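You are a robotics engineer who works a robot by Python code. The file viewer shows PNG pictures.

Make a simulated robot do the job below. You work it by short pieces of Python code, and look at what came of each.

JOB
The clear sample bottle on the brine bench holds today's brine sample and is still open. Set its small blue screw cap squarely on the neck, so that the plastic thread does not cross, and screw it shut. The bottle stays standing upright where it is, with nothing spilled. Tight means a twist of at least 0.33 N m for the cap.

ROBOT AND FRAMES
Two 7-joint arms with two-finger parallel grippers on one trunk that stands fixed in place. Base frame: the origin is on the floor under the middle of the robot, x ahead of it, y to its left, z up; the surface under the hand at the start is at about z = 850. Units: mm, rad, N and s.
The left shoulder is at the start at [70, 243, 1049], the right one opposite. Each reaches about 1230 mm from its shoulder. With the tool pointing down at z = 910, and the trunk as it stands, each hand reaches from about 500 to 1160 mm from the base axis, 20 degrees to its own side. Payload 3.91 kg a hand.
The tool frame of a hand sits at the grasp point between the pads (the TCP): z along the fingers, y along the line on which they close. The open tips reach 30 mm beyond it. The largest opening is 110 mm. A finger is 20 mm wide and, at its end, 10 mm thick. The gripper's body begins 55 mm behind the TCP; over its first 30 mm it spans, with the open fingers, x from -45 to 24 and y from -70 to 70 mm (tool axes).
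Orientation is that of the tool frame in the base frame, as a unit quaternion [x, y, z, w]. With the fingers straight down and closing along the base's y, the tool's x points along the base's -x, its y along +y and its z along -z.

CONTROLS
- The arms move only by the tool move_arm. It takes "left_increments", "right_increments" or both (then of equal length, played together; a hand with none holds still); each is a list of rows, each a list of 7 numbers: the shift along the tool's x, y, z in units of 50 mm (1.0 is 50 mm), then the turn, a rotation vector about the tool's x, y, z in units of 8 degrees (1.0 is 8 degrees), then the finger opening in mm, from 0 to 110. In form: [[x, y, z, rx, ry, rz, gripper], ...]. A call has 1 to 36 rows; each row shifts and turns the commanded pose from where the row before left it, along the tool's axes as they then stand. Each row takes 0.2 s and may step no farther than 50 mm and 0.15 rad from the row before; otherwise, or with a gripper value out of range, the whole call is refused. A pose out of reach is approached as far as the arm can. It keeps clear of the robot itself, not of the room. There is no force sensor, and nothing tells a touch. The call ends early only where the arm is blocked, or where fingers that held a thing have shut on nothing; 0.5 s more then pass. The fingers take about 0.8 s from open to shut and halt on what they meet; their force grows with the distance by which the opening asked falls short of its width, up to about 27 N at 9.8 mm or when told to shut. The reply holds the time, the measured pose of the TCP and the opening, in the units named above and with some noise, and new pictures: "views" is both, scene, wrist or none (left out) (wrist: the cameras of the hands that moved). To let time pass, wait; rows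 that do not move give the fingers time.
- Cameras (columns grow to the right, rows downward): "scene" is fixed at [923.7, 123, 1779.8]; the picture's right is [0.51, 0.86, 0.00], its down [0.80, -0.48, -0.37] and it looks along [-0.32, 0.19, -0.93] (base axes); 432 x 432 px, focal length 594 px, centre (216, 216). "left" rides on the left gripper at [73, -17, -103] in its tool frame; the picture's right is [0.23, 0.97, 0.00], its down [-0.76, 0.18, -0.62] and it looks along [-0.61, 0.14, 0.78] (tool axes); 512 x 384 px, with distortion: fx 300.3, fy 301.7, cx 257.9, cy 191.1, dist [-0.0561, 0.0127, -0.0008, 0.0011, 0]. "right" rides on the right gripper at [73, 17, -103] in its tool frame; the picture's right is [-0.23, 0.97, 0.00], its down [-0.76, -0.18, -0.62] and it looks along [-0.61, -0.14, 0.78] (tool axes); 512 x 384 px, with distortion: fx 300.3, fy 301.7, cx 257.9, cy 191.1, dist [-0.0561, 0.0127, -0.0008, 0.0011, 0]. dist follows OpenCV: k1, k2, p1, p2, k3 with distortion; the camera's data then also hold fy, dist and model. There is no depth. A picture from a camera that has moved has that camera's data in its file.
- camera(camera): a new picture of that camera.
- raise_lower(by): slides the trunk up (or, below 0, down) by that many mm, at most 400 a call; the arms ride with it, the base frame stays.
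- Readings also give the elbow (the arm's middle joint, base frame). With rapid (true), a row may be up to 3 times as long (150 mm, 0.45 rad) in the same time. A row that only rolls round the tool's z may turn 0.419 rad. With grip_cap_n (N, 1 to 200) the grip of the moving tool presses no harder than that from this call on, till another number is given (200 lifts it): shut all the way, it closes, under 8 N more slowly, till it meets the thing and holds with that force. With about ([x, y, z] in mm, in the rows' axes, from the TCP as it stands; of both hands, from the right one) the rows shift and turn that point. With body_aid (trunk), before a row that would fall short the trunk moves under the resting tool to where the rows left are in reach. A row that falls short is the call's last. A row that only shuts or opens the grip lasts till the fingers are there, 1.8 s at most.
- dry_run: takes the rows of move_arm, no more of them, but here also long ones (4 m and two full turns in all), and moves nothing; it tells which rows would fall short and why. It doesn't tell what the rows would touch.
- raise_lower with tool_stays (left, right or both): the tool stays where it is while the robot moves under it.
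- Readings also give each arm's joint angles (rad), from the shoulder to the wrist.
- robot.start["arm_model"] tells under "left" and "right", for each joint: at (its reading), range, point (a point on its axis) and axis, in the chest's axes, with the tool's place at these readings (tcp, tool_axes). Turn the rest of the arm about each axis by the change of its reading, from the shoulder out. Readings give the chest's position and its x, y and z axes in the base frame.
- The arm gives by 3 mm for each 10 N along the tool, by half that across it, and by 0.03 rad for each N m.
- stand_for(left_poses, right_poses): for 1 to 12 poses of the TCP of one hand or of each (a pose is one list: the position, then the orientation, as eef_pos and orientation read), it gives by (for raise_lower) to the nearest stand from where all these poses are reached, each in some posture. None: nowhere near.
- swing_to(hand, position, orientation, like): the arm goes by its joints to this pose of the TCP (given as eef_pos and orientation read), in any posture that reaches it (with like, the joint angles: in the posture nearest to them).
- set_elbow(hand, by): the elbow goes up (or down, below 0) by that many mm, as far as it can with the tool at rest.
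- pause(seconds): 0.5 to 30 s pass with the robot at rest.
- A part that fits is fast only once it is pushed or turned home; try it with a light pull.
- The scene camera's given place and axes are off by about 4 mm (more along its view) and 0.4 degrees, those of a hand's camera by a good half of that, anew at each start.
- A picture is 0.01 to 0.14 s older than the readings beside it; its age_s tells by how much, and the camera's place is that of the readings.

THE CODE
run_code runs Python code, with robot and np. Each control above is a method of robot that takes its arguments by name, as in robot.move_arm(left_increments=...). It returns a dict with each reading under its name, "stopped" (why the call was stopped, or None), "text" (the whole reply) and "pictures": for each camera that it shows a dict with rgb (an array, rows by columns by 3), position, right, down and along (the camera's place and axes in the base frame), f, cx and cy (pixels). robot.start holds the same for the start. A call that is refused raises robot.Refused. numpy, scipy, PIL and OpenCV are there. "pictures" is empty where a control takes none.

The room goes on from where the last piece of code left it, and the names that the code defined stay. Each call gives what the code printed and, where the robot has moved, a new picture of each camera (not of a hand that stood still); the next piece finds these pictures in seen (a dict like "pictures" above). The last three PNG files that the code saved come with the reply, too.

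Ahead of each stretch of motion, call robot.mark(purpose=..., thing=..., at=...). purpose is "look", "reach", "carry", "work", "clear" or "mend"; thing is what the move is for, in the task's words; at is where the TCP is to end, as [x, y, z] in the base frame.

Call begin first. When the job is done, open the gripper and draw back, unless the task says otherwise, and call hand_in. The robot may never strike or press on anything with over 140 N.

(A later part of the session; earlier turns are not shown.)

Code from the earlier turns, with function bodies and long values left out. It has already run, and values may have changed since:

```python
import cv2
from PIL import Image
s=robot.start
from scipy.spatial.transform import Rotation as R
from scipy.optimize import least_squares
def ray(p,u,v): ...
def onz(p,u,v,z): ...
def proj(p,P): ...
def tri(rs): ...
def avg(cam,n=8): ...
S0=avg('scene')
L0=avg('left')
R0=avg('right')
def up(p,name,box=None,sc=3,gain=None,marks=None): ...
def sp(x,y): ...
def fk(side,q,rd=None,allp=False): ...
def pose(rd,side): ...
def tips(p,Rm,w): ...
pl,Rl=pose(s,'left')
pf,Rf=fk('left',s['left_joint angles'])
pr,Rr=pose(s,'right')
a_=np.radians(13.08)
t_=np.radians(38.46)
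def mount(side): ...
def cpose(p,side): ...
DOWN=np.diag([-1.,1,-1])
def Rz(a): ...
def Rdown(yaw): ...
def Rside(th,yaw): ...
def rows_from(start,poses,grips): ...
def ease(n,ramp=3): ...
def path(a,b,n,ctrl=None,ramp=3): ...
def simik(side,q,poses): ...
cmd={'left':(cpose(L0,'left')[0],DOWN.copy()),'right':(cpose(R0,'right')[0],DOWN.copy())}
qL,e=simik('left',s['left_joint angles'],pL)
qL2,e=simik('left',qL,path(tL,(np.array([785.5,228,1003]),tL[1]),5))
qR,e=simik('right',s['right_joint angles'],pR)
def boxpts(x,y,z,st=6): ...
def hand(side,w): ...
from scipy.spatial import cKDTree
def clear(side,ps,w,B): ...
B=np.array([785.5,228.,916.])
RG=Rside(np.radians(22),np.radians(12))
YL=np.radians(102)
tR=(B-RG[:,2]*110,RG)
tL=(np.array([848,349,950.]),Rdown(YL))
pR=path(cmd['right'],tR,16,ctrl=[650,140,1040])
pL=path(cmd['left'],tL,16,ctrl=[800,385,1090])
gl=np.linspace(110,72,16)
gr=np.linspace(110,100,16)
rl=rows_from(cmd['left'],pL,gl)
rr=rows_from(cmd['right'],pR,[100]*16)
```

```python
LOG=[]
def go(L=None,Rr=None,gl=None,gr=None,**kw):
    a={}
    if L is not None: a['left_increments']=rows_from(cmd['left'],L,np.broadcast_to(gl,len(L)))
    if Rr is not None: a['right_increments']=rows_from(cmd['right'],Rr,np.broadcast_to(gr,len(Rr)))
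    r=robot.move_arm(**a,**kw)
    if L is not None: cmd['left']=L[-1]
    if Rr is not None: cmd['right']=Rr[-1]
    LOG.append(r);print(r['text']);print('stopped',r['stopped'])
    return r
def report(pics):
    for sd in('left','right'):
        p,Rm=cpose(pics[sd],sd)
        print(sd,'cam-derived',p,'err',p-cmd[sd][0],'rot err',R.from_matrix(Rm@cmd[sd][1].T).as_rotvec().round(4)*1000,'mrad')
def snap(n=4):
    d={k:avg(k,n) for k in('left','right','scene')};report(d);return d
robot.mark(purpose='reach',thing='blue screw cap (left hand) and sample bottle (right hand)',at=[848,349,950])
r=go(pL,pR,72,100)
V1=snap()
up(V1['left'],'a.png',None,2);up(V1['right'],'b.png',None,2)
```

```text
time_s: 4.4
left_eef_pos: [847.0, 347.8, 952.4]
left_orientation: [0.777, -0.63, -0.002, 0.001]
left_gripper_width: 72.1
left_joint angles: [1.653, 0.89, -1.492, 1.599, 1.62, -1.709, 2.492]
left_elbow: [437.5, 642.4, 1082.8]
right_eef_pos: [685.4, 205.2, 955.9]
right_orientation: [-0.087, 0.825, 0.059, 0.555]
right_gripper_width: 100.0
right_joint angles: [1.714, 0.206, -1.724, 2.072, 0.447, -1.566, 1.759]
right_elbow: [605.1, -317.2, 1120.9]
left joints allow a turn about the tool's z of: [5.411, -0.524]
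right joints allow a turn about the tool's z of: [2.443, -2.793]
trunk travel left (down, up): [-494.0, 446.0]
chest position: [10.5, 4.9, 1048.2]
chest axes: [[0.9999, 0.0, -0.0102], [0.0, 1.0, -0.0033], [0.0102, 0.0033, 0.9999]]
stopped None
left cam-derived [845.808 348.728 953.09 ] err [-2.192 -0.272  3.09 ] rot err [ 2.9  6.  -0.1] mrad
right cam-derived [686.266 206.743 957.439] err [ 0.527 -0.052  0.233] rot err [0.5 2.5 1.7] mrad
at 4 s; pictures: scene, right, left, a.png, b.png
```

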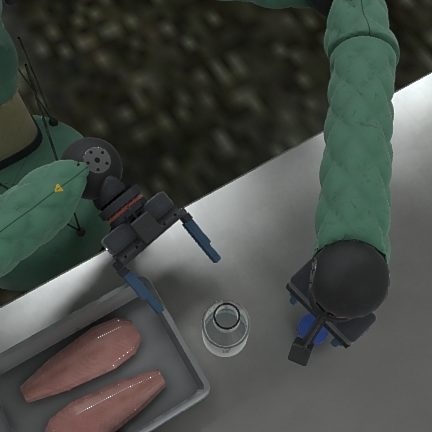

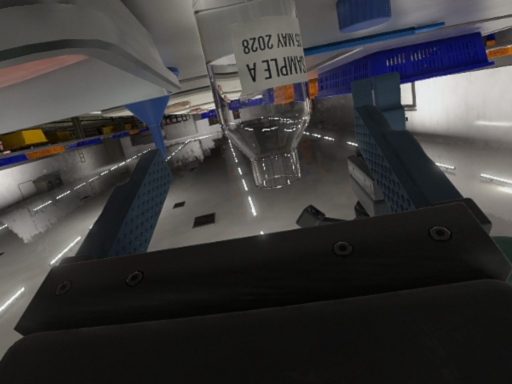

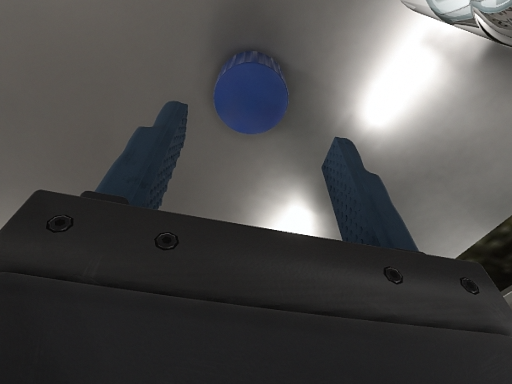

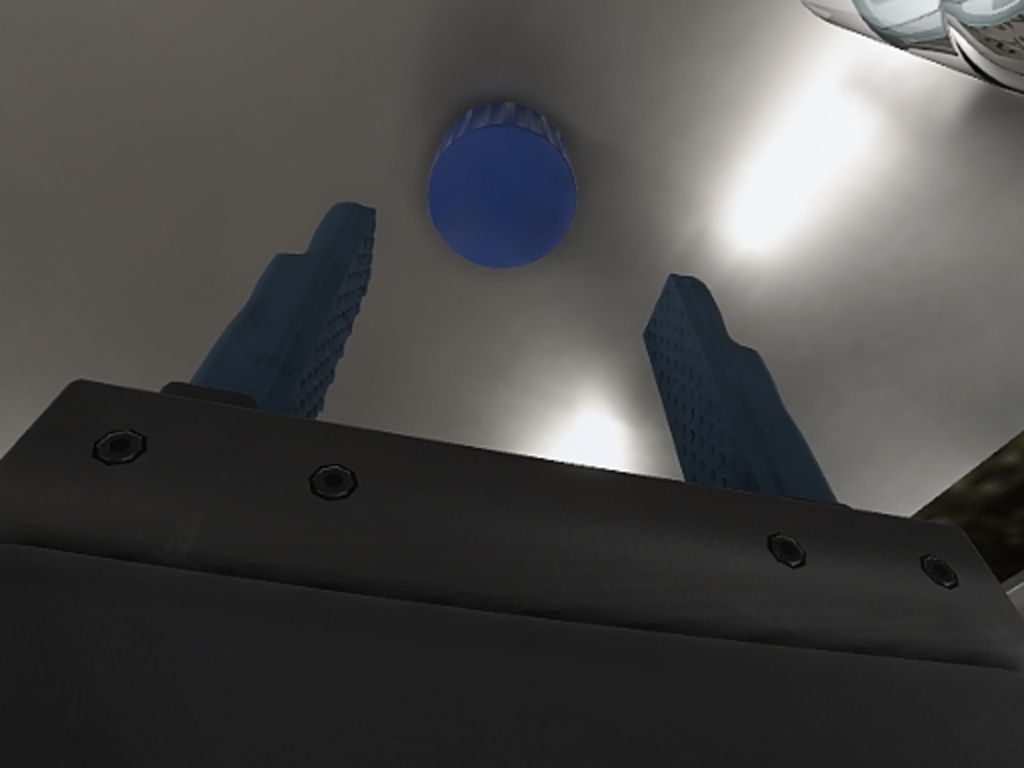

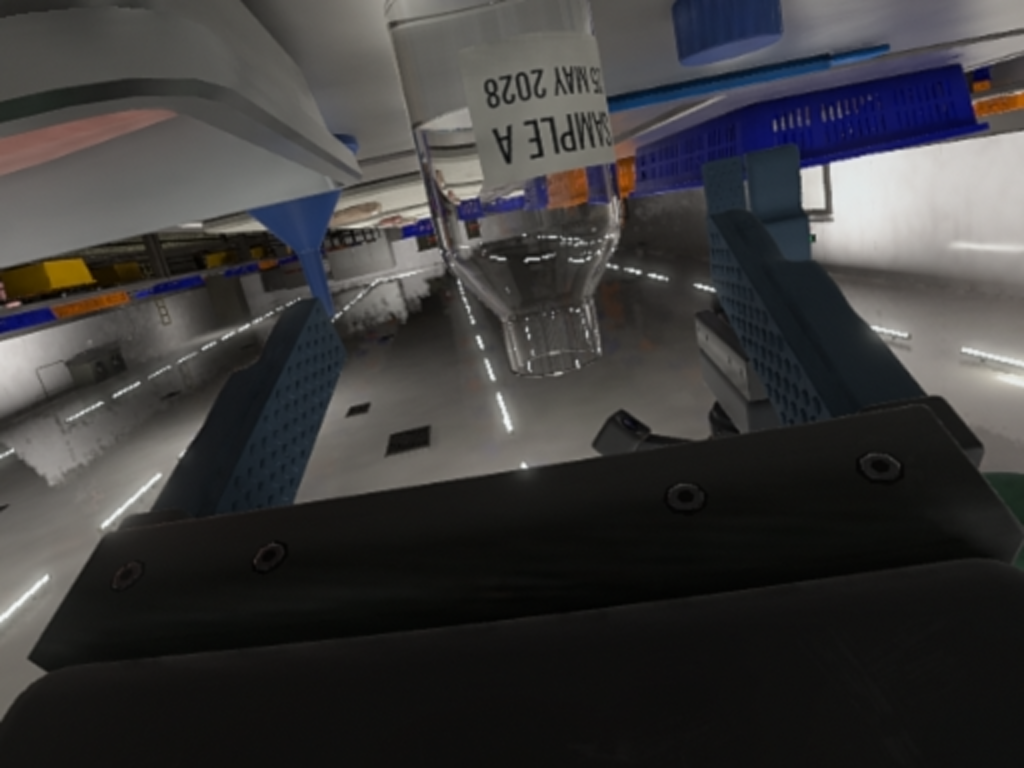

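```python
def circ(c,r,n=72,Rm=np.eye(3)):
    t=np.linspace(0,2*np.pi,n,endpoint=False);return np.array(c,float)+np.c_[r*np.cos(t),r*np.sin(t),0*t]@Rm.T
bx,by=B[:2]
rings=lambda bx,by:[circ([bx,by,850],34.5),circ([bx,by,937],34.5),circ([bx,by,970],18.2),circ([bx,by,990],18)]
up(V1['right'],'a.png',(180,0,330,200),6,True,[proj(V1['right'],c) for c in rings(bx,by)])
up(V1['left'],'b.png',(150,35,370,185),6,True,[proj(V1['left'],circ([848,349,z],23.5)) for z in(850,874)])
up(V1['scene'],'c.png',(90,190,270,370),6,True,[proj(V1['scene'],tips(*cpose(V1['right'],'right'),100))]+[proj(V1['scene'],c) for c in rings(bx,by)])
```

```text
at 4 s; pictures: a.png, b.png, c.png
```

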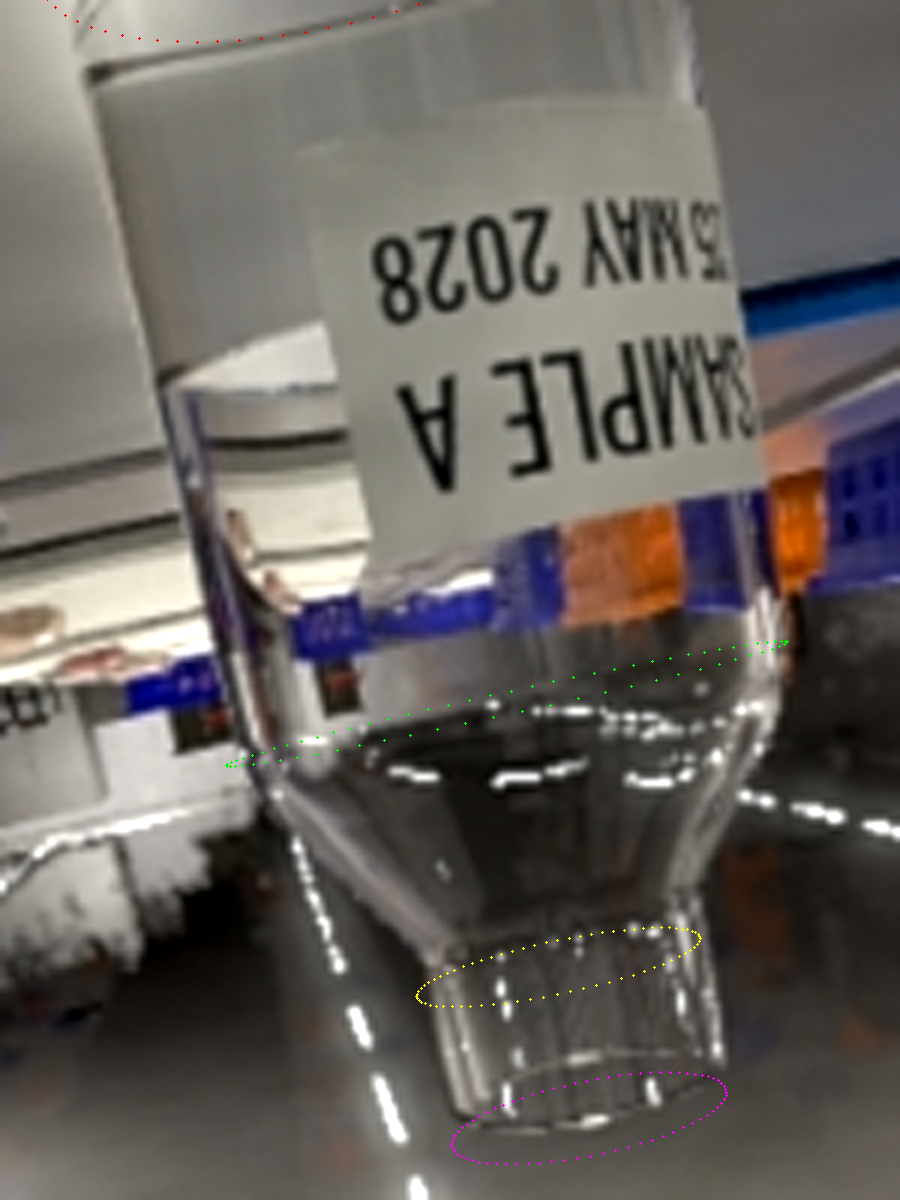

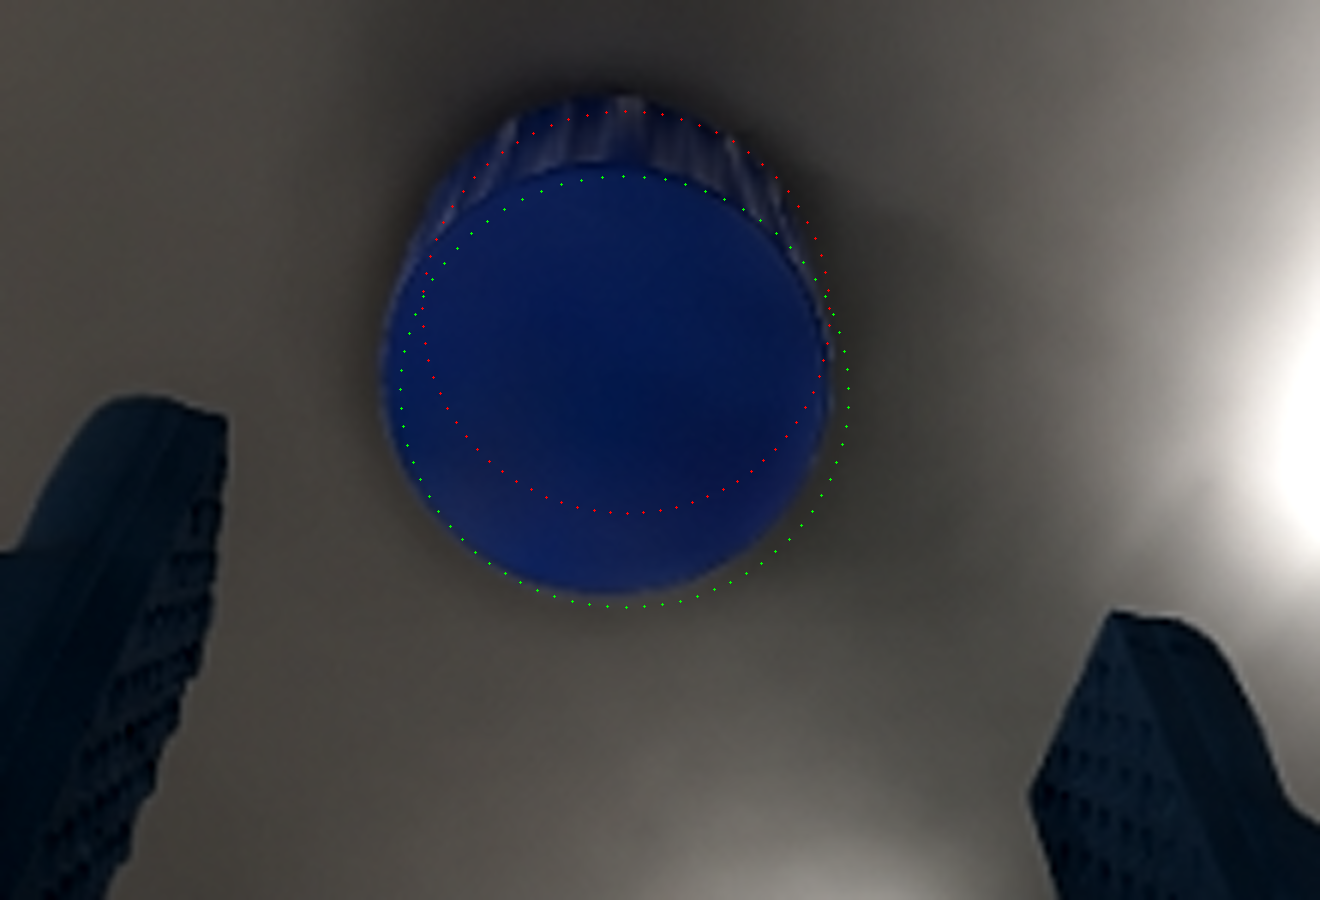

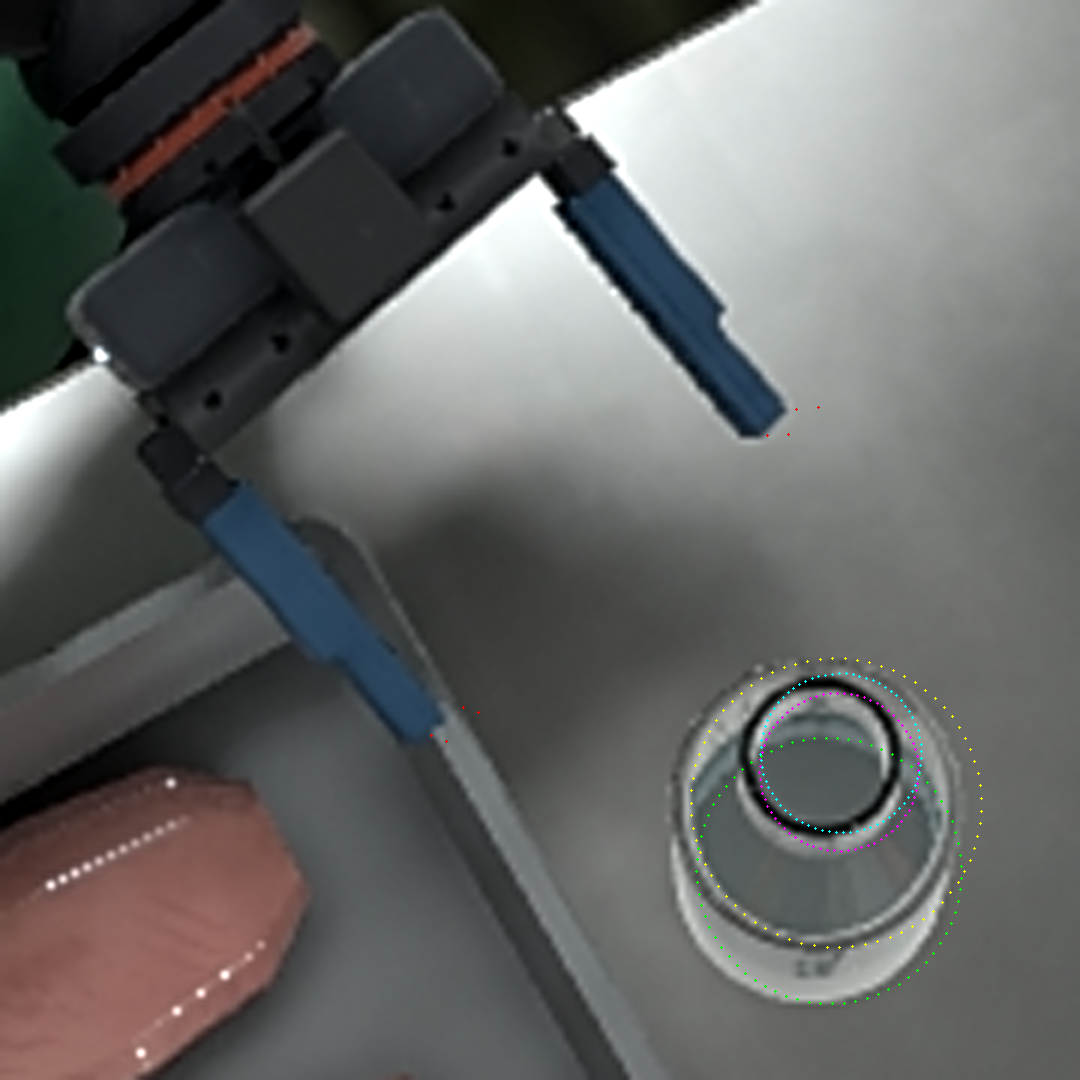

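```python
def tiles(items,name,half=14,sc=12,cols=4):
    ims=[]
    for p,(u,v) in items:
        a=np.pad(np.asarray(p['rgb'],float),((half,half),(half,half),(0,0)),mode='edge')[v:v+2*half,u:u+2*half]
        lo,hi=np.percentile(a,[0.5,99.5]);a=(np.clip((a-lo)/(hi-lo),0,1)**0.7)*255
        a=np.ascontiguousarray(np.clip(cv2.resize(a,None,fx=sc,fy=sc,interpolation=cv2.INTER_CUBIC),0,255).astype(np.uint8))
        for i in range(-half+half%2,half,2):
            for j in range(-half+half%2,half,2): cv2.circle(a,((half+i)*sc,(half+j)*sc),2 if i==0 and j==0 else 0,(255,0,0),-1)
        cv2.putText(a,f'{u},{v}',(3,14),0,0.5,(255,255,0),1);ims.append(a)
    while len(ims)%cols: ims.append(0*ims[0])
    Image.fromarray(np.vstack([np.hstack(ims[i:i+cols]) for i in range(0,len(ims),cols)])).save(name)
L1,R1,S1=V1['left'],V1['right'],V1['scene']
tiles([(L0,(147,96)),(L0,(147,133)),(L0,(370,145)),(L0,(354,175)),(L1,(188,105)),(L1,(184,141)),(L1,(335,137)),(L1,(322,168)),(R0,(151,151)),(R0,(166,179)),(R0,(365,106)),(R0,(366,140))],'a.png')
tiles([(L1,(60,223)),(L1,(166,241)),(L1,(393,275)),(L1,(470,286)),(R0,(64,288)),(R0,(135,278)),(R0,(343,249)),(R0,(440,234)),(S1,(215,260)),(S1,(161,311)),(S0,(243,108)),(S0,(318,70))],'b.png')
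tiles([(R1,(277,176)),(R1,(364,20)),(L0,(170,198)),(S0,(313,329))],'c.png',half=34,sc=9,cols=2)
```

```text
at 4 s; pictures: a.png, b.png, c.png
```

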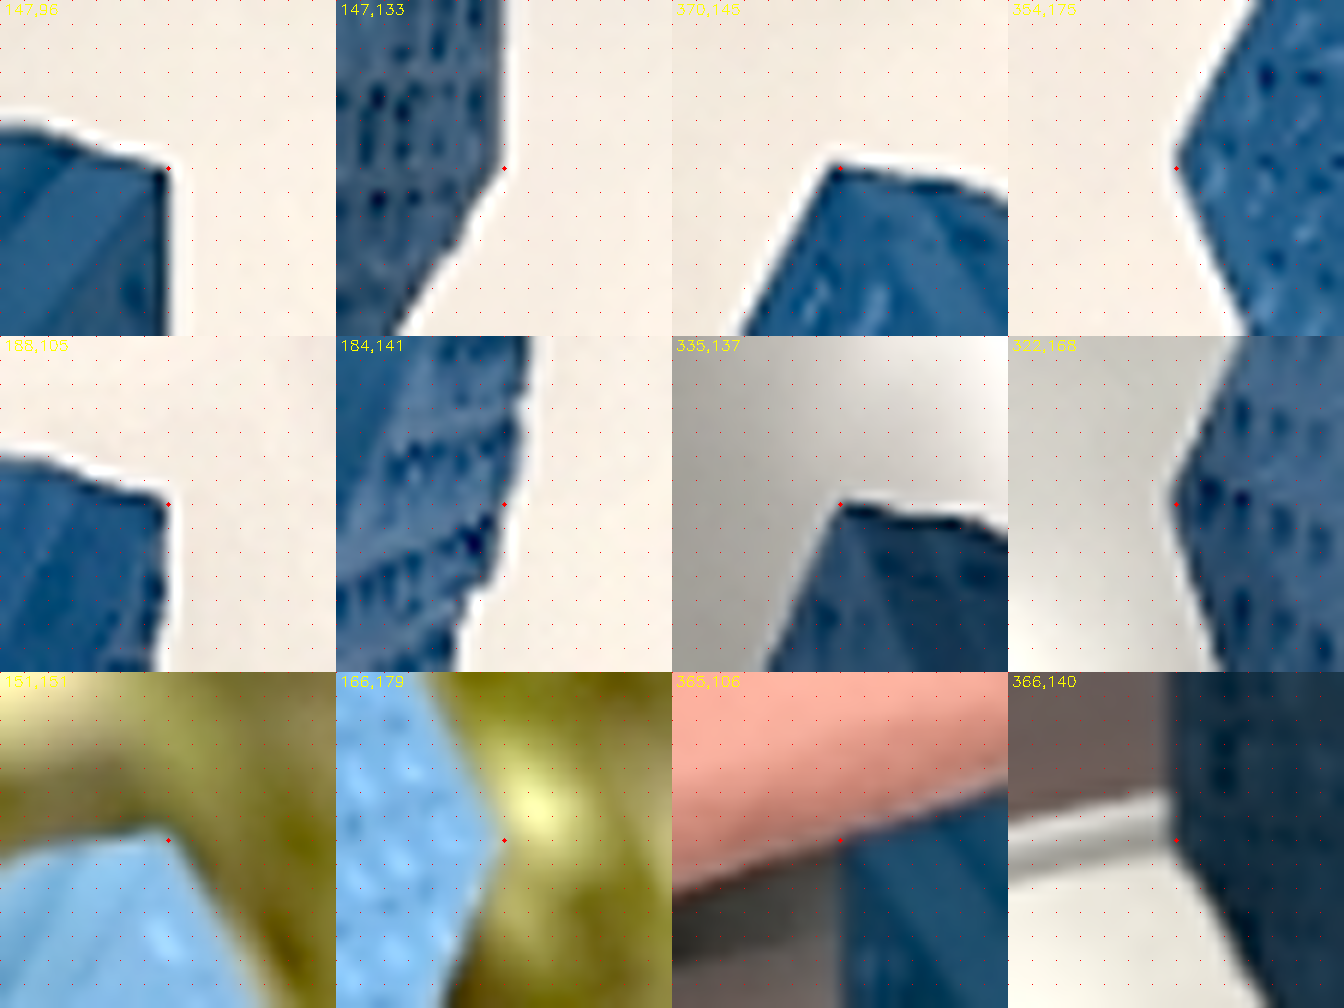

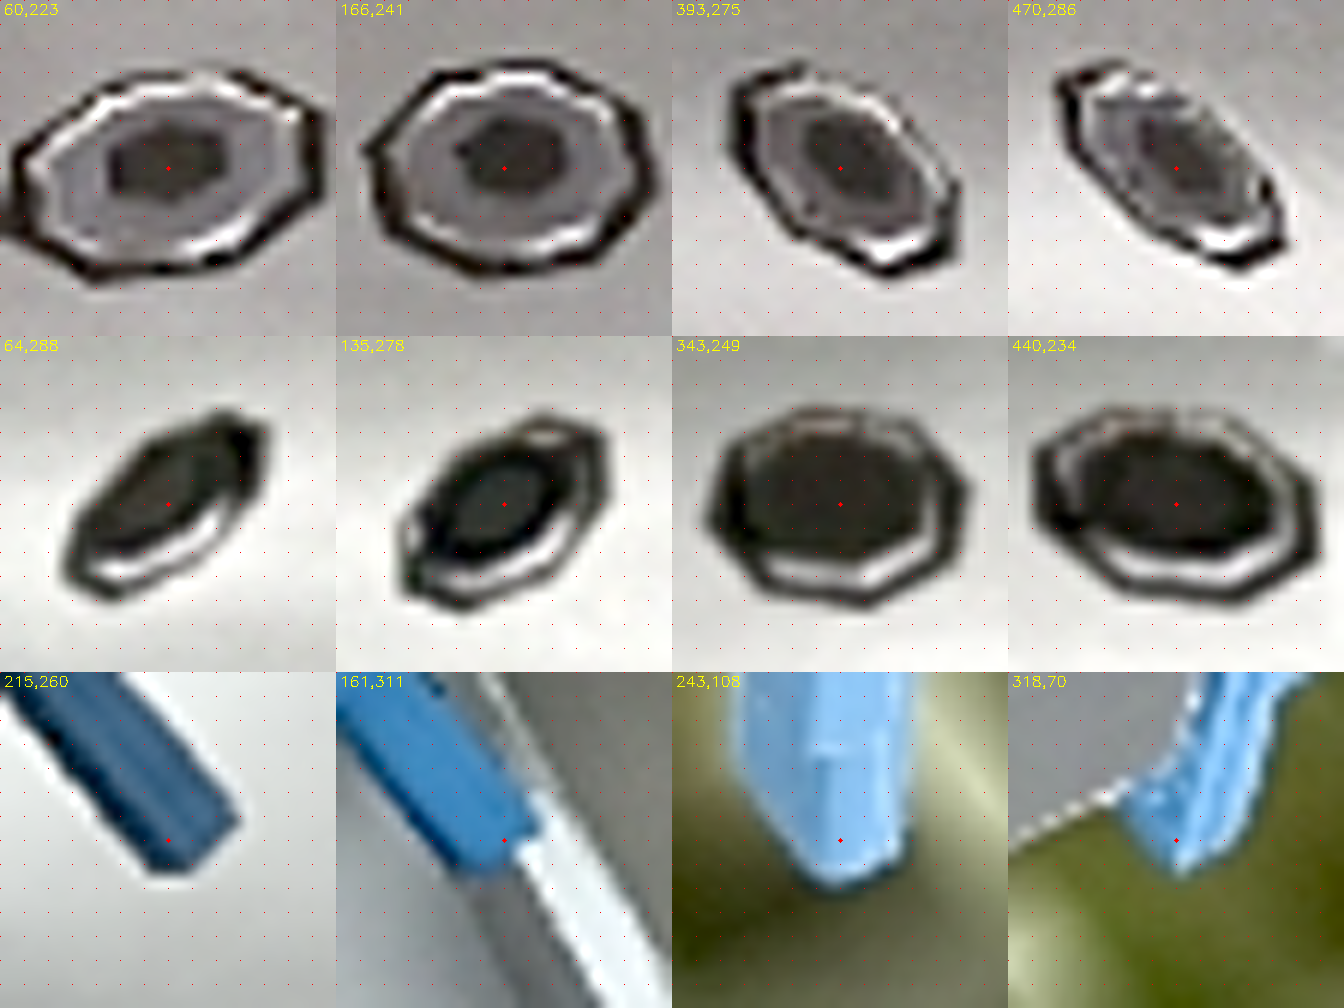

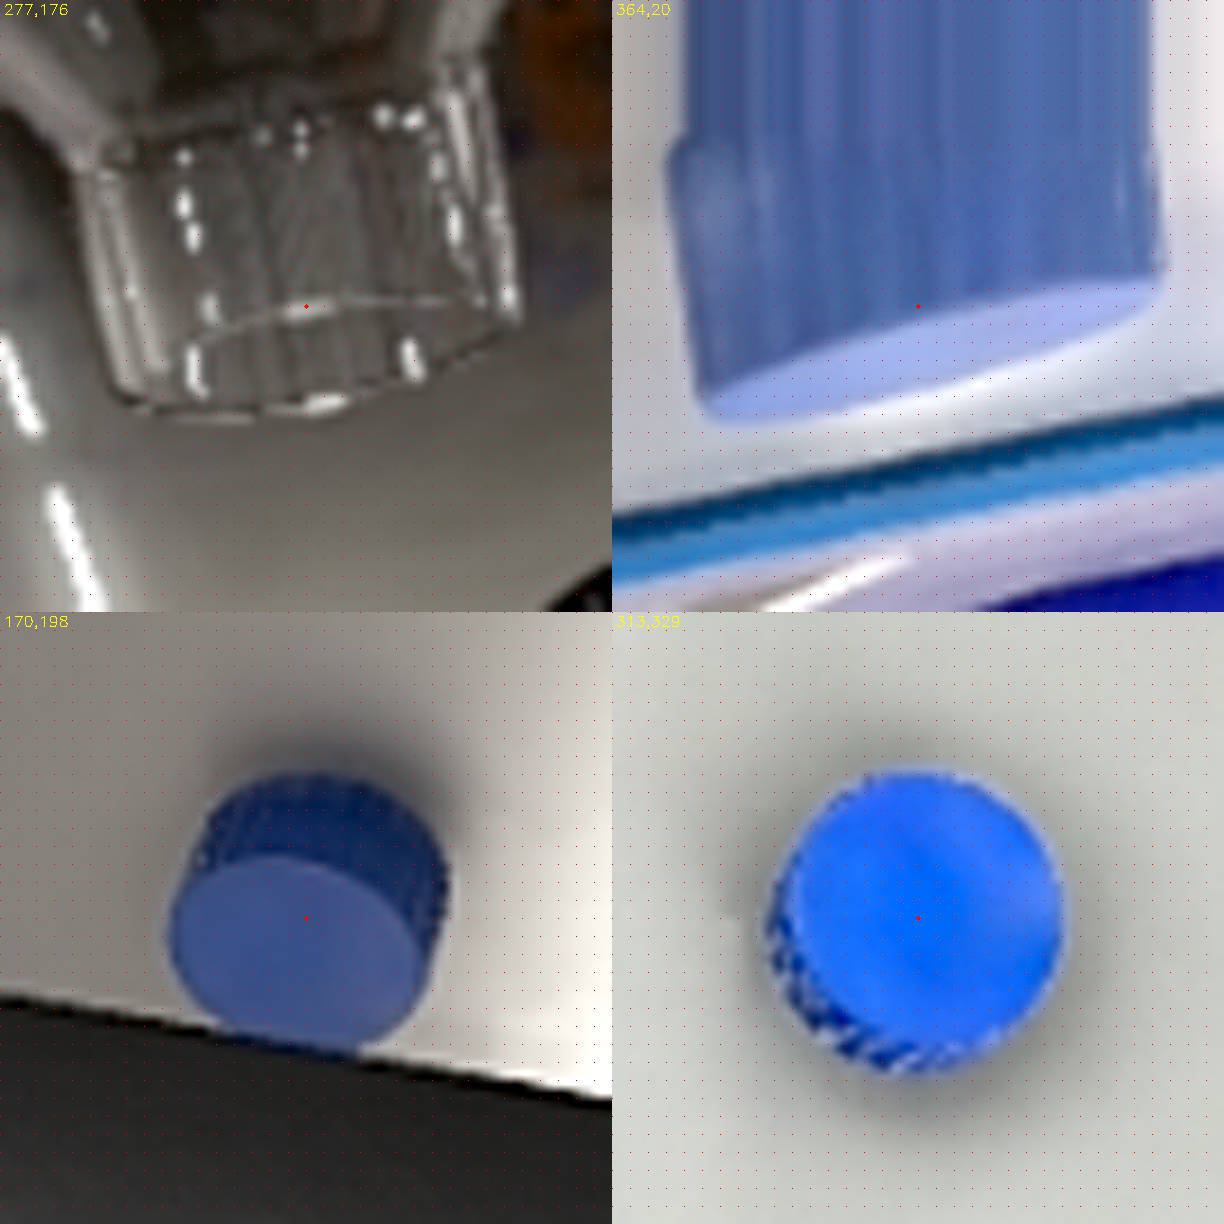

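```python
def adj(p,d):
    q={k:v for k,v in p.items()};C=np.c_[p['right'],p['down'],p['along']]
    q['position']=p['position']+C@d[:3];C=C@R.from_rotvec(d[3:6]/1000).as_matrix()
    q['right'],q['down'],q['along']=C.T;return q
def toolcam(side):
    t,M=mount(side);q={k:L0[k] for k in('f','fy','cx','cy','dist')};q['position']=t;q['right'],q['down'],q['along']=M.T;return q
def cdist(p,c,r,uv,Rm=np.eye(3)):
    a=proj(p,circ(c,r,180,Rm));b=np.roll(a,-1,0);uv=np.array(uv,float)
    d=b-a;t=np.clip(((uv[:,None]-a)*d).sum(2)/(d*d).sum(1),0,1);e=uv[:,None]-(a+t[...,None]*d)
    n=np.linalg.norm(e,axis=2);i=n.argmin(1);k=np.arange(len(uv))
    return n[k,i]*np.sign(d[i,0]*e[k,i,1]-d[i,1]*e[k,i,0])
def sil(p,c,r,uv):
    out=[]
    for u,v in uv:
        o,d=ray(p,u,v);n=np.array([d[1],-d[0]])/np.hypot(d[0],d[1]);w=np.array(c[:2])-o[:2]
        out.append((abs(n@w)-r)*p['f']/np.linalg.norm(w))
    return np.array(out)
def T(pts,org,sc): return np.array(pts,float)/sc+org
obs_capL1=T([(381,370),(832,385),(600,596),(605,163),(450,533),(765,530),(760,223),(450,220)],(150,35),6)
obs_capL1b=T([(610,95),(520,116),(700,118)],(150,35),6)
obs_capL0=T([(168,322),(275,243),(421,350),(200,400),(395,418),(370,275),(200,265)],(136,164),9)
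obs_capL0b=T([(315,159),(451,270),(400,190),(240,178)],(136,164),9)
obs_capR1=T([(91,412),(549,289),(306,317),(330,386),(200,352),(440,351)],(330,-14),9)
obs_capS=T([(451,300),(310,158),(177,290),(315,432),(412,202),(410,395)],(279,295),9)
obs_neckR1=T([(116,396),(521,322),(325,408),(220,419),(430,375),(305,303)],(243,142),9)
obs_neckS=T([(327,355),(701,368),(514,179),(514,553),(382,234),(646,234),(382,497)],(190,290),14)
obs_baseS=T([(497,943),(280,857),(715,853)],(190,290),14)
obs_bodyR1=T([(90,90),(160,390),(222,670),(703,110),(742,310),(768,490)],(180,0),6)
obs_nsR1=T([(78,210),(106,360),(490,100),(516,270)],(243,142),9)
fing={'left':[(110,-1,1,147.2,95.9),(110,-1,-1,146.8,132.6),(110,1,1,369.1,144.4),(110,1,-1,353.7,174.5),(72,-1,1,188.2,104.4),(72,1,1,334.8,136.5),(72,1,-1,321.4,167.5)],
'right':[(110,-1,1,151,149.8),(110,-1,-1,166.2,179.3),(110,1,1,365,106),(110,1,-1,365.4,140.2)]}
scr={'left':[(60.1,222.8),(166.7,240.1),(394,274.3),(470.5,285)],'right':[(63.5,287.3),(134.8,277.7),(342.7,248.2),(440.1,233.2)]}
PR={'cs':(np.zeros(6),[4,4,8,7,7,7]),'cl':(np.zeros(6),[2.2]*3+[4]*3),'cr':(np.zeros(6),[2.2]*3+[4]*3),
'cap':([848,349,874,23.5,850],[30,30,30,5,5]),'neck':([786,229,986,18,34],[30,30,30,5,5]),'fin':([10,30,0],[1,.7,.6]),'scr':([22,25,45,-65],[10,10,10,10])}
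def unpack(x,PR):
    o={};i=0
    for k,(m,sg) in PR.items(): o[k]=x[i:i+len(m)];i+=len(m)
    return o
def base_res(v):
    cs,cl,cr,cap,nk,fi,sc_=[v[k] for k in('cs','cl','cr','cap','neck','fin','scr')];o={}
    l0,l1,r1,s0=adj(L0,cl),adj(L1,cl),adj(R1,cr),adj(S0,cs);cb=[cap[0],cap[1],cap[4]]
    o['capL1']=np.r_[cdist(l1,cap[:3],cap[3],obs_capL1),cdist(l1,cb,cap[3],obs_capL1b)]/.6
    o['capL0']=np.r_[cdist(l0,cap[:3],cap[3],obs_capL0),cdist(l0,cb,cap[3],obs_capL0b)]/.6
    o['capR1']=cdist(r1,cap[:3],cap[3],obs_capR1)/.6
    o['capS']=cdist(s0,cap[:3],cap[3],obs_capS)/.6
    o['neckR']=np.r_[cdist(r1,nk[:3],nk[3],obs_neckR1),sil(r1,nk,nk[3],obs_nsR1),sil(r1,nk,nk[4],obs_bodyR1)]/.7
    o['neckS']=np.r_[cdist(s0,nk[:3],nk[3],obs_neckS),cdist(s0,[nk[0],nk[1],cap[4]+2],nk[4],obs_baseS)]/.7
    for sd,c in(('left',cl),('right',cr)):
        q=adj(toolcam(sd),c)
        o['f'+sd]=np.concatenate([proj(q,[sx*fi[0],sy*(w/2+fi[2]),fi[1]])[0]-(u,vv) for w,sy,sx,u,vv in fing[sd]])/.5
        o['s'+sd]=(proj(q,[[sc_[0],y,sc_[3]] for y in(-sc_[2],-sc_[1],sc_[1],sc_[2])])-scr[sd]).ravel()/.7
    p,Rm=cpose(R1,'right');o['fS1']=(proj(s0,p+np.array([[-fi[0],55,fi[1]],[-fi[0],-55,fi[1]]])@Rm.T)-[(218.6,260.6),(162,312.3)]).ravel()/1.
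    p,Rm=cpose(L0,'left');o['fS0']=(proj(s0,p+np.array([[-fi[0],55,fi[1]],[-fi[0],-55,fi[1]]])@Rm.T)-[(318.2,73.3),(248.6,109.3)]).ravel()/.8
    return o
def solve(PR,res,x0=None):
    m=np.concatenate([np.array(a,float) for a,b in PR.values()]);sg=np.concatenate([np.array(b,float) for a,b in PR.values()])
    f=lambda x:np.r_[np.concatenate(list(res(unpack(x,PR)).values())),(x-m)/sg]
    r=least_squares(lambda d:f(m+d),np.zeros(len(m)) if x0 is None else x0-m,diff_step=None,x_scale=1.0)
    v=unpack(m+r.x,PR);sd=unpack(np.sqrt(np.diag(np.linalg.inv(r.jac.T@r.jac))),PR)
    for k in v: print(k,v[k].round(2),'+-',sd[k].round(2))
    print({k:round(float(np.sqrt((e**2).mean())),2) for k,e in res(v).items()});return v
v=solve(PR,base_res)
```

```text
cs [ 2.12 -1.16 -1.85  0.26  4.88 -5.32] +- [2.95 2.75 2.1  3.17 3.51 2.51]
cl [-1.15  1.9  -0.09 -3.53  3.28 -2.29] +- [0.25 0.5  0.68 1.88 1.33 1.28]
cr [ 0.13 -0.69 -6.1  -3.07  3.22 -2.88] +- [0.3  0.51 0.71 2.48 1.9  1.34]
cap [850.   350.66 875.49  23.41 850.36] +- [0.22 0.24 0.62 0.15 1.15]
neck [786.11 230.69 986.41  18.29  34.62] +- [0.73 0.25 0.53 0.21 0.24]
fin [ 9.68 30.14  0.66] +- [0.1  0.56 0.24]
scr [ 23.69  25.06  45.67 -63.93] +- [0.48 0.28 0.49 0.64]
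{'capL1': 0.37, 'capL0': 0.48, 'capR1': 0.86, 'capS': 0.32, 'neckR': 0.45, 'neckS': 0.32, 'fleft': 0.32, 'sleft': 0.28, 'fright': 0.65, 'sright': 0.25, 'fS1': 0.49, 'fS0': 0.5}
at 4 s; pictures: none, as the robot has not moved
```

```python
def sync(V):
    for sd in('left','right'): cmd[sd]=cpose(V[sd],sd)
sync(V1)
B=np.array([786.1,230.7,915.])
tR=(B-RG[:,2]*16,RG);tL=(np.array([850.0,350.7,885.]),Rdown(YL))
pL=path(cmd['left'],tL,7,ramp=2);pR=path(cmd['right'],tR,7,ramp=2)
gl=np.linspace(72,62,7);gr=np.linspace(100,88,7)
ok=True
for a,b,g1,g2 in zip(pL,pR,gl,gr):
    A=clear('left',a,g1,B);Bq=clear('right',b,g2,B);d=cKDTree(A[0]).query(Bq[0])[0].min()
    print(A[1:],Bq[1:],round(d));ok&=d>12 and Bq[2]>6 and Bq[3]>6
if ok:
    robot.mark(purpose='reach',thing='blue screw cap (left hand) and sample bottle (right hand)',at=[850,350.7,885])
    r=go(pL,pR,62,88)
    V2=snap()
    up(V2['left'],'a.png',(120,40,400,260),4,False,[proj(adj(V2['left'],v['cl']),circ([850,350.66,z],23.4)) for z in(850.4,875.5)])
    up(V2['right'],'b.png',None,2,False,[proj(adj(V2['right'],v['cr']),c) for c in rings(786.1,230.7)])
    up(V2['scene'],'c.png',(120,220,380,400),4)
```

```text
(59, 162, 68) (51, 32, 44) 98
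(58, 154, 58) (39, 27, 38) 85
(59, 145, 45) (25, 20, 32) 70
(58, 136, 33) (15, 14, 25) 55
(52, 128, 20) (11, 11, 18) 42
(48, 121, 10) (10, 11, 13) 33
(46, 118, 5) (9, 8, 10) 31
time_s: 6.7
left_eef_pos: [850.0, 350.0, 883.9]
left_orientation: [0.777, -0.629, 0.002, 0.001]
left_gripper_width: 62.0
left_joint angles: [1.578, 0.899, -1.517, 1.604, 1.569, -1.62, 2.487]
left_elbow: [434.8, 643.3, 1056.6]
right_eef_pos: [771.3, 226.7, 920.2]
right_orientation: [-0.087, 0.826, 0.058, 0.554]
right_gripper_width: 88.0
right_joint angles: [1.677, 0.18, -1.773, 1.878, 0.4, -1.401, 1.728]
right_elbow: [608.1, -302.6, 1102.1]
left joints allow a turn about the tool's z of: [5.411, -0.524]
right joints allow a turn about the tool's z of: [2.443, -2.618]
trunk travel left (down, up): [-494.0, 446.0]
chest position: [11.1, 3.8, 1051.1]
chest axes: [[0.9999, 0.0, -0.0107], [0.0, 1.0, -0.0036], [0.0107, 0.0036, 0.9999]]
stopped None
left cam-derived [850.463 350.933 884.189] err [ 0.463  0.233 -0.811] rot err [-1.1 -1.2  2.6] mrad
right cam-derived [771.332 228.252 920.386] err [-0.257  0.636 -0.608] rot err [0.  2.1 4.1] mrad
at 7 s; pictures: scene, right, left, a.png, b.png, c.png
```

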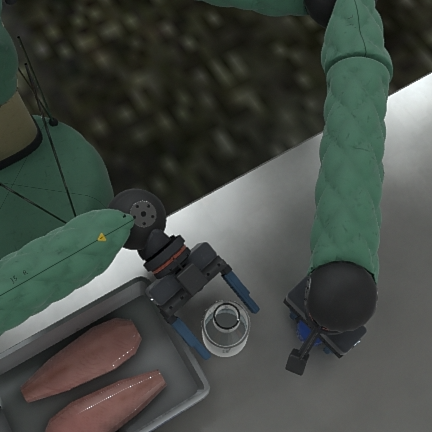

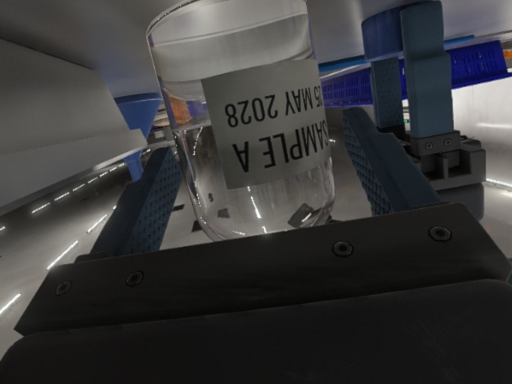

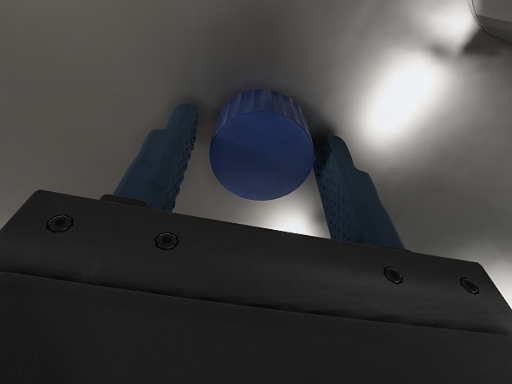

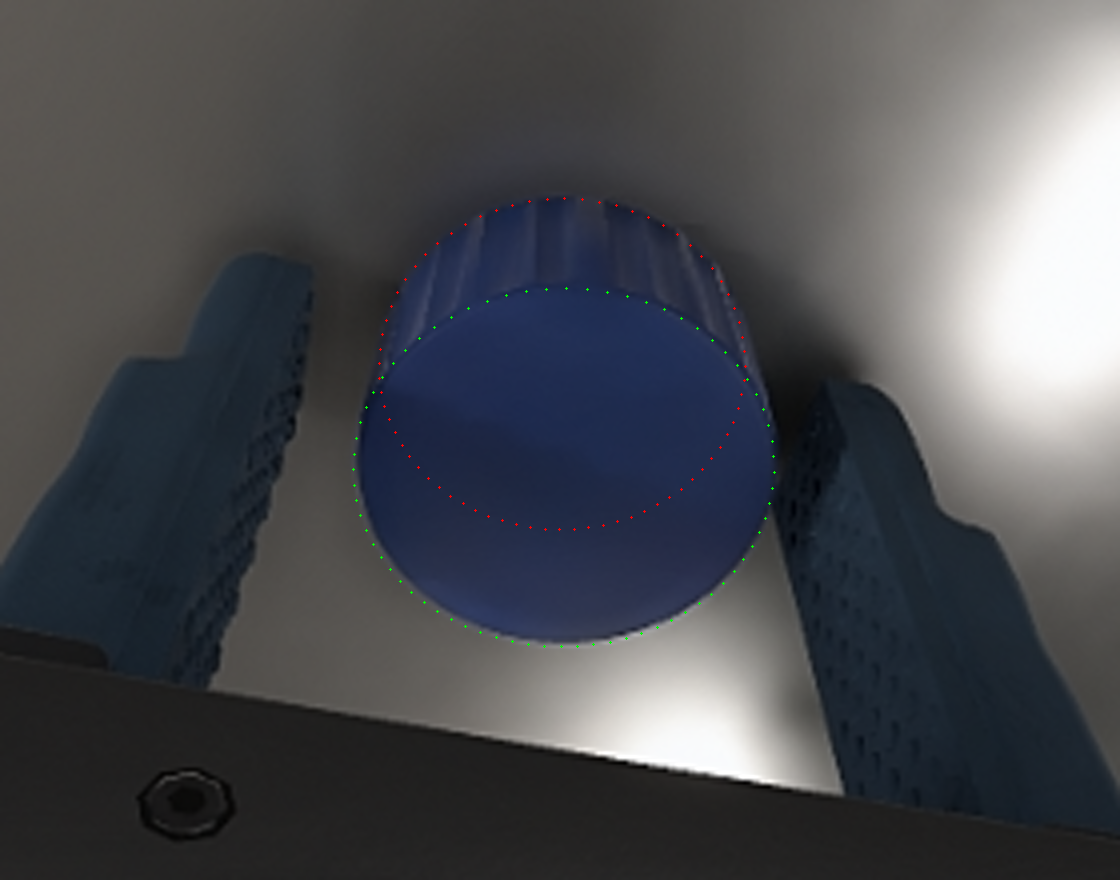

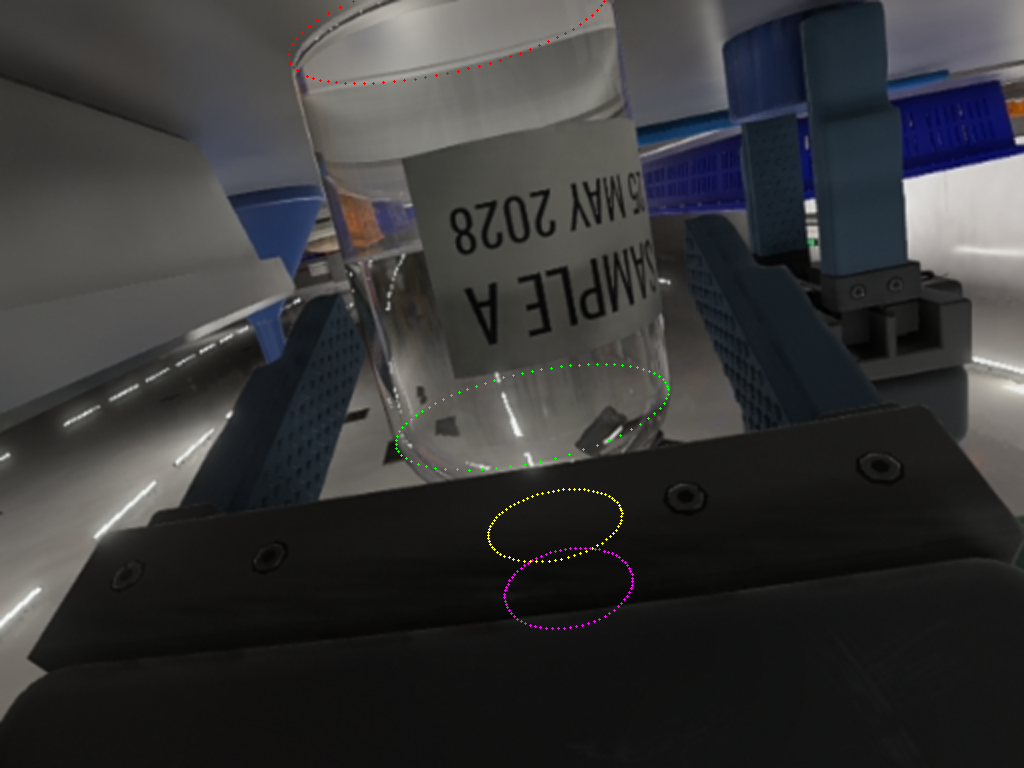

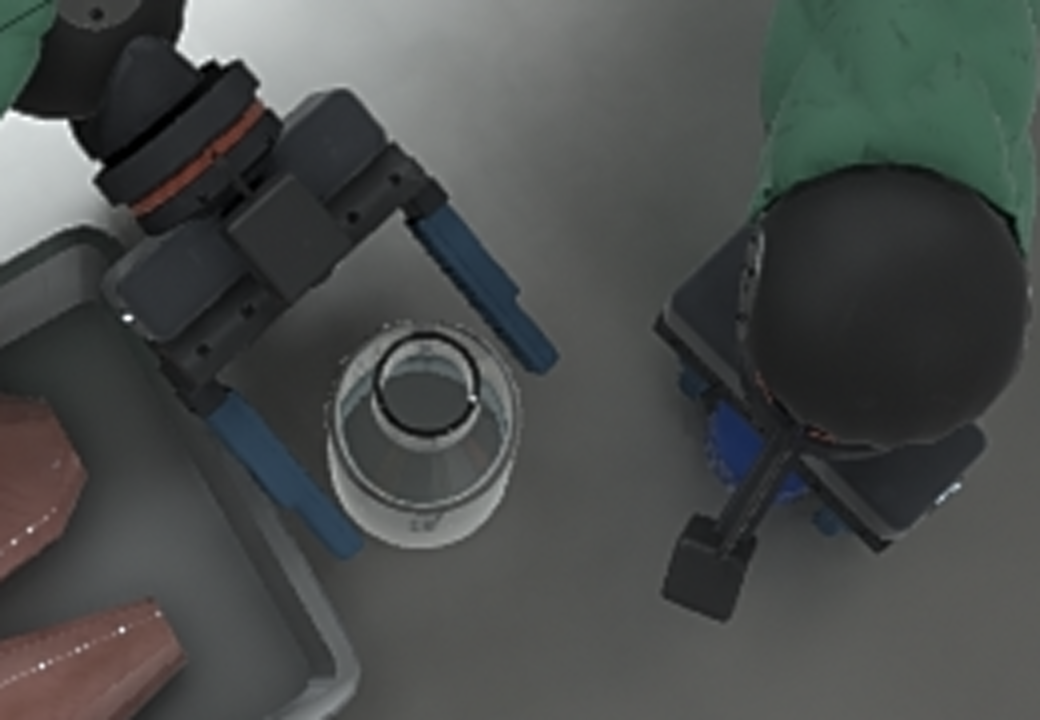

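```python
sync(V2)
robot.mark(purpose='reach',thing='blue screw cap',at=[850.4,350.9,884.2])
r=go([cmd['left']],None,0)
V3=snap()
up(V3['left'],'a.png',(120,40,400,260),4,False,[proj(adj(V3['left'],v['cl']),circ([850,350.66,z],23.4)) for z in(850.4,875.5)])
sync(V3)
NK=np.array([786.1,230.7,986.4]);RL=Rdown(YL)
tL=(NK-RL[:,0]*28+[0,0,74],RL)
pL=path(cmd['left'],tL,10,ctrl=[850,351,1060],ramp=2)
for a in pL:
    A=clear('left',a,47,B);Bq=clear('right',cmd['right'],88,B);print(A[1:],round(cKDTree(A[0]).query(Bq[0])[0].min()))
print(max(np.linalg.norm(r[:3]) for r in rows_from(cmd['left'],pL,[0]*10)))
```

```text
time_s: 8.2
left_eef_pos: [851.4, 349.5, 884.4]
left_orientation: [0.777, -0.629, 0.001, -0.001]
left_gripper_width: 45.4
left_joint angles: [1.578, 0.897, -1.517, 1.604, 1.566, -1.623, 2.487]
left_elbow: [434.8, 643.3, 1056.6]
right_eef_pos: [771.1, 227.6, 921.4]
right_orientation: [-0.087, 0.826, 0.058, 0.554]
right_gripper_width: 88.0
right_joint angles: [1.677, 0.18, -1.773, 1.878, 0.4, -1.403, 1.728]
right_elbow: [608.1, -302.6, 1102.1]
left joints allow a turn about the tool's z of: [5.411, -0.524]
trunk travel left (down, up): [-494.0, 446.0]
chest position: [11.0, 3.8, 1051.1]
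chest axes: [[0.9999, 0.0, -0.0106], [0.0, 1.0, -0.0035], [0.0106, 0.0035, 0.9999]]
stopped None
left cam-derived [851.282 349.903 885.027] err [ 0.82  -1.03   0.838] rot err [ 3.3  0.3 -0.8] mrad
right cam-derived [770.737 227.1   921.682] err [-0.595 -1.152  1.296] rot err [ 0.7  0.1 -0.3] mrad
(52, 128, 21) 42
(57, 149, 51) 49
(60, 166, 85) 50
(70, 167, 113) 58
(63, 168, 136) 71
(51, 168, 155) 81
(43, 166, 168) 77
(40, 160, 177) 63
(39, 154, 180) 53
(40, 149, 180) 49
0.6742868401370282
at 8 s; pictures: scene, left, a.png
```

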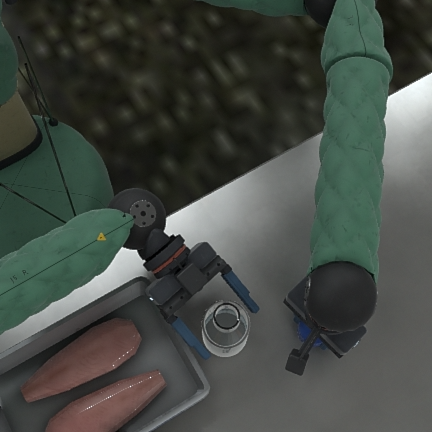

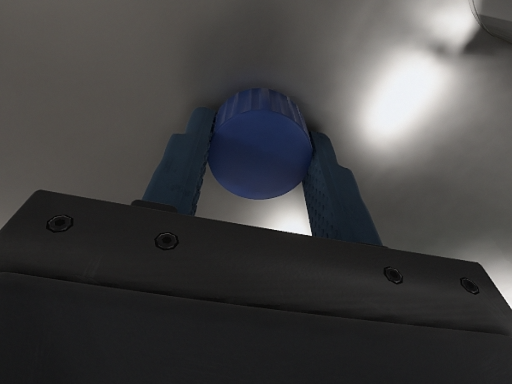

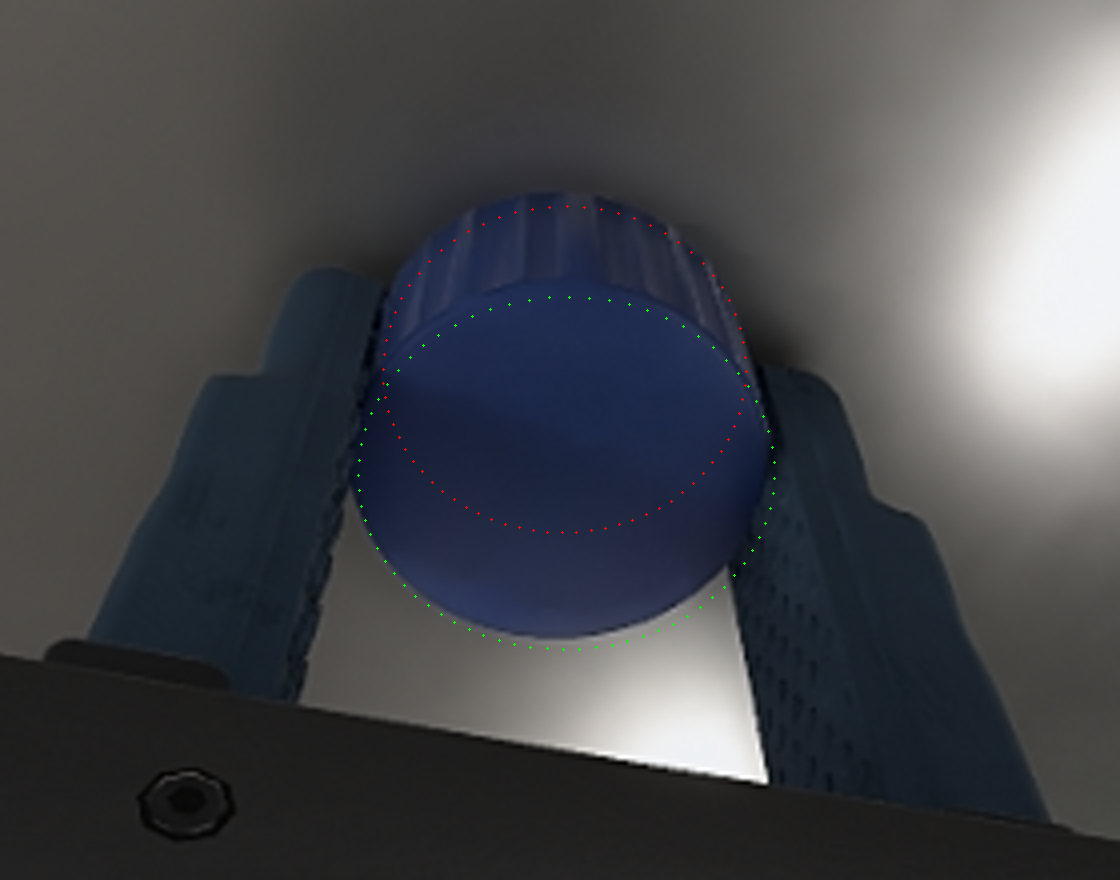

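```python
cmd['left']=(np.array([850.7,350.2,884.5]),RL);cmd['right']=(np.array([771.1,227.4,920.9]),RG)
pL=path(cmd['left'],tL,10,ctrl=[850,351,1060],ramp=2)
robot.mark(purpose='carry',thing='blue screw cap',at=[float(x) for x in tL[0]])
r=go(pL,[cmd['right']]*10,0,[88,88,88,88,88,84,80,76,72,58])
V4=snap()
up(V4['left'],'a.png',(160,0,380,210),5,True,[proj(adj(V4['left'],v['cl']),circ(NK,18.2))])
up(V4['right'],'b.png',None,2,False,[proj(adj(V4['right'],v['cr']),c) for c in rings(786.1,230.7)])
up(V4['scene'],'c.png',(120,200,380,400),4)
```

```text
time_s: 10.6
left_eef_pos: [779.7, 260.1, 1060.3]
left_orientation: [0.777, -0.629, 0.001, -0.001]
left_gripper_width: 45.4
left_joint angles: [1.772, 0.841, -1.443, 1.742, 1.74, -1.813, 2.71]
left_elbow: [450.4, 625.2, 1132.3]
right_eef_pos: [771.2, 227.9, 920.3]
right_orientation: [-0.085, 0.824, 0.056, 0.557]
right_gripper_width: 69.4
right_joint angles: [1.677, 0.176, -1.772, 1.876, 0.398, -1.414, 1.73]
right_elbow: [607.8, -298.7, 1099.8]
left joints allow a turn about the tool's z of: [5.585, -0.349]
right joints allow a turn about the tool's z of: [2.443, -2.618]
trunk travel left (down, up): [-494.0, 446.0]
chest position: [11.0, 3.3, 1048.8]
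chest axes: [[0.9999, 0.0, -0.0104], [0.0, 1.0, -0.0031], [0.0104, 0.0031, 0.9999]]
stopped None
left cam-derived [ 778.572  259.834 1060.255] err [-1.706  1.746 -0.145] rot err [ 3.6 -2.8  1.8] mrad
right cam-derived [770.747 228.157 922.748] err [-0.353  0.757  1.848] rot err [-0.5 -3.3 -4.1] mrad
at 11 s; pictures: scene, right, left, a.png, b.png, c.png
```

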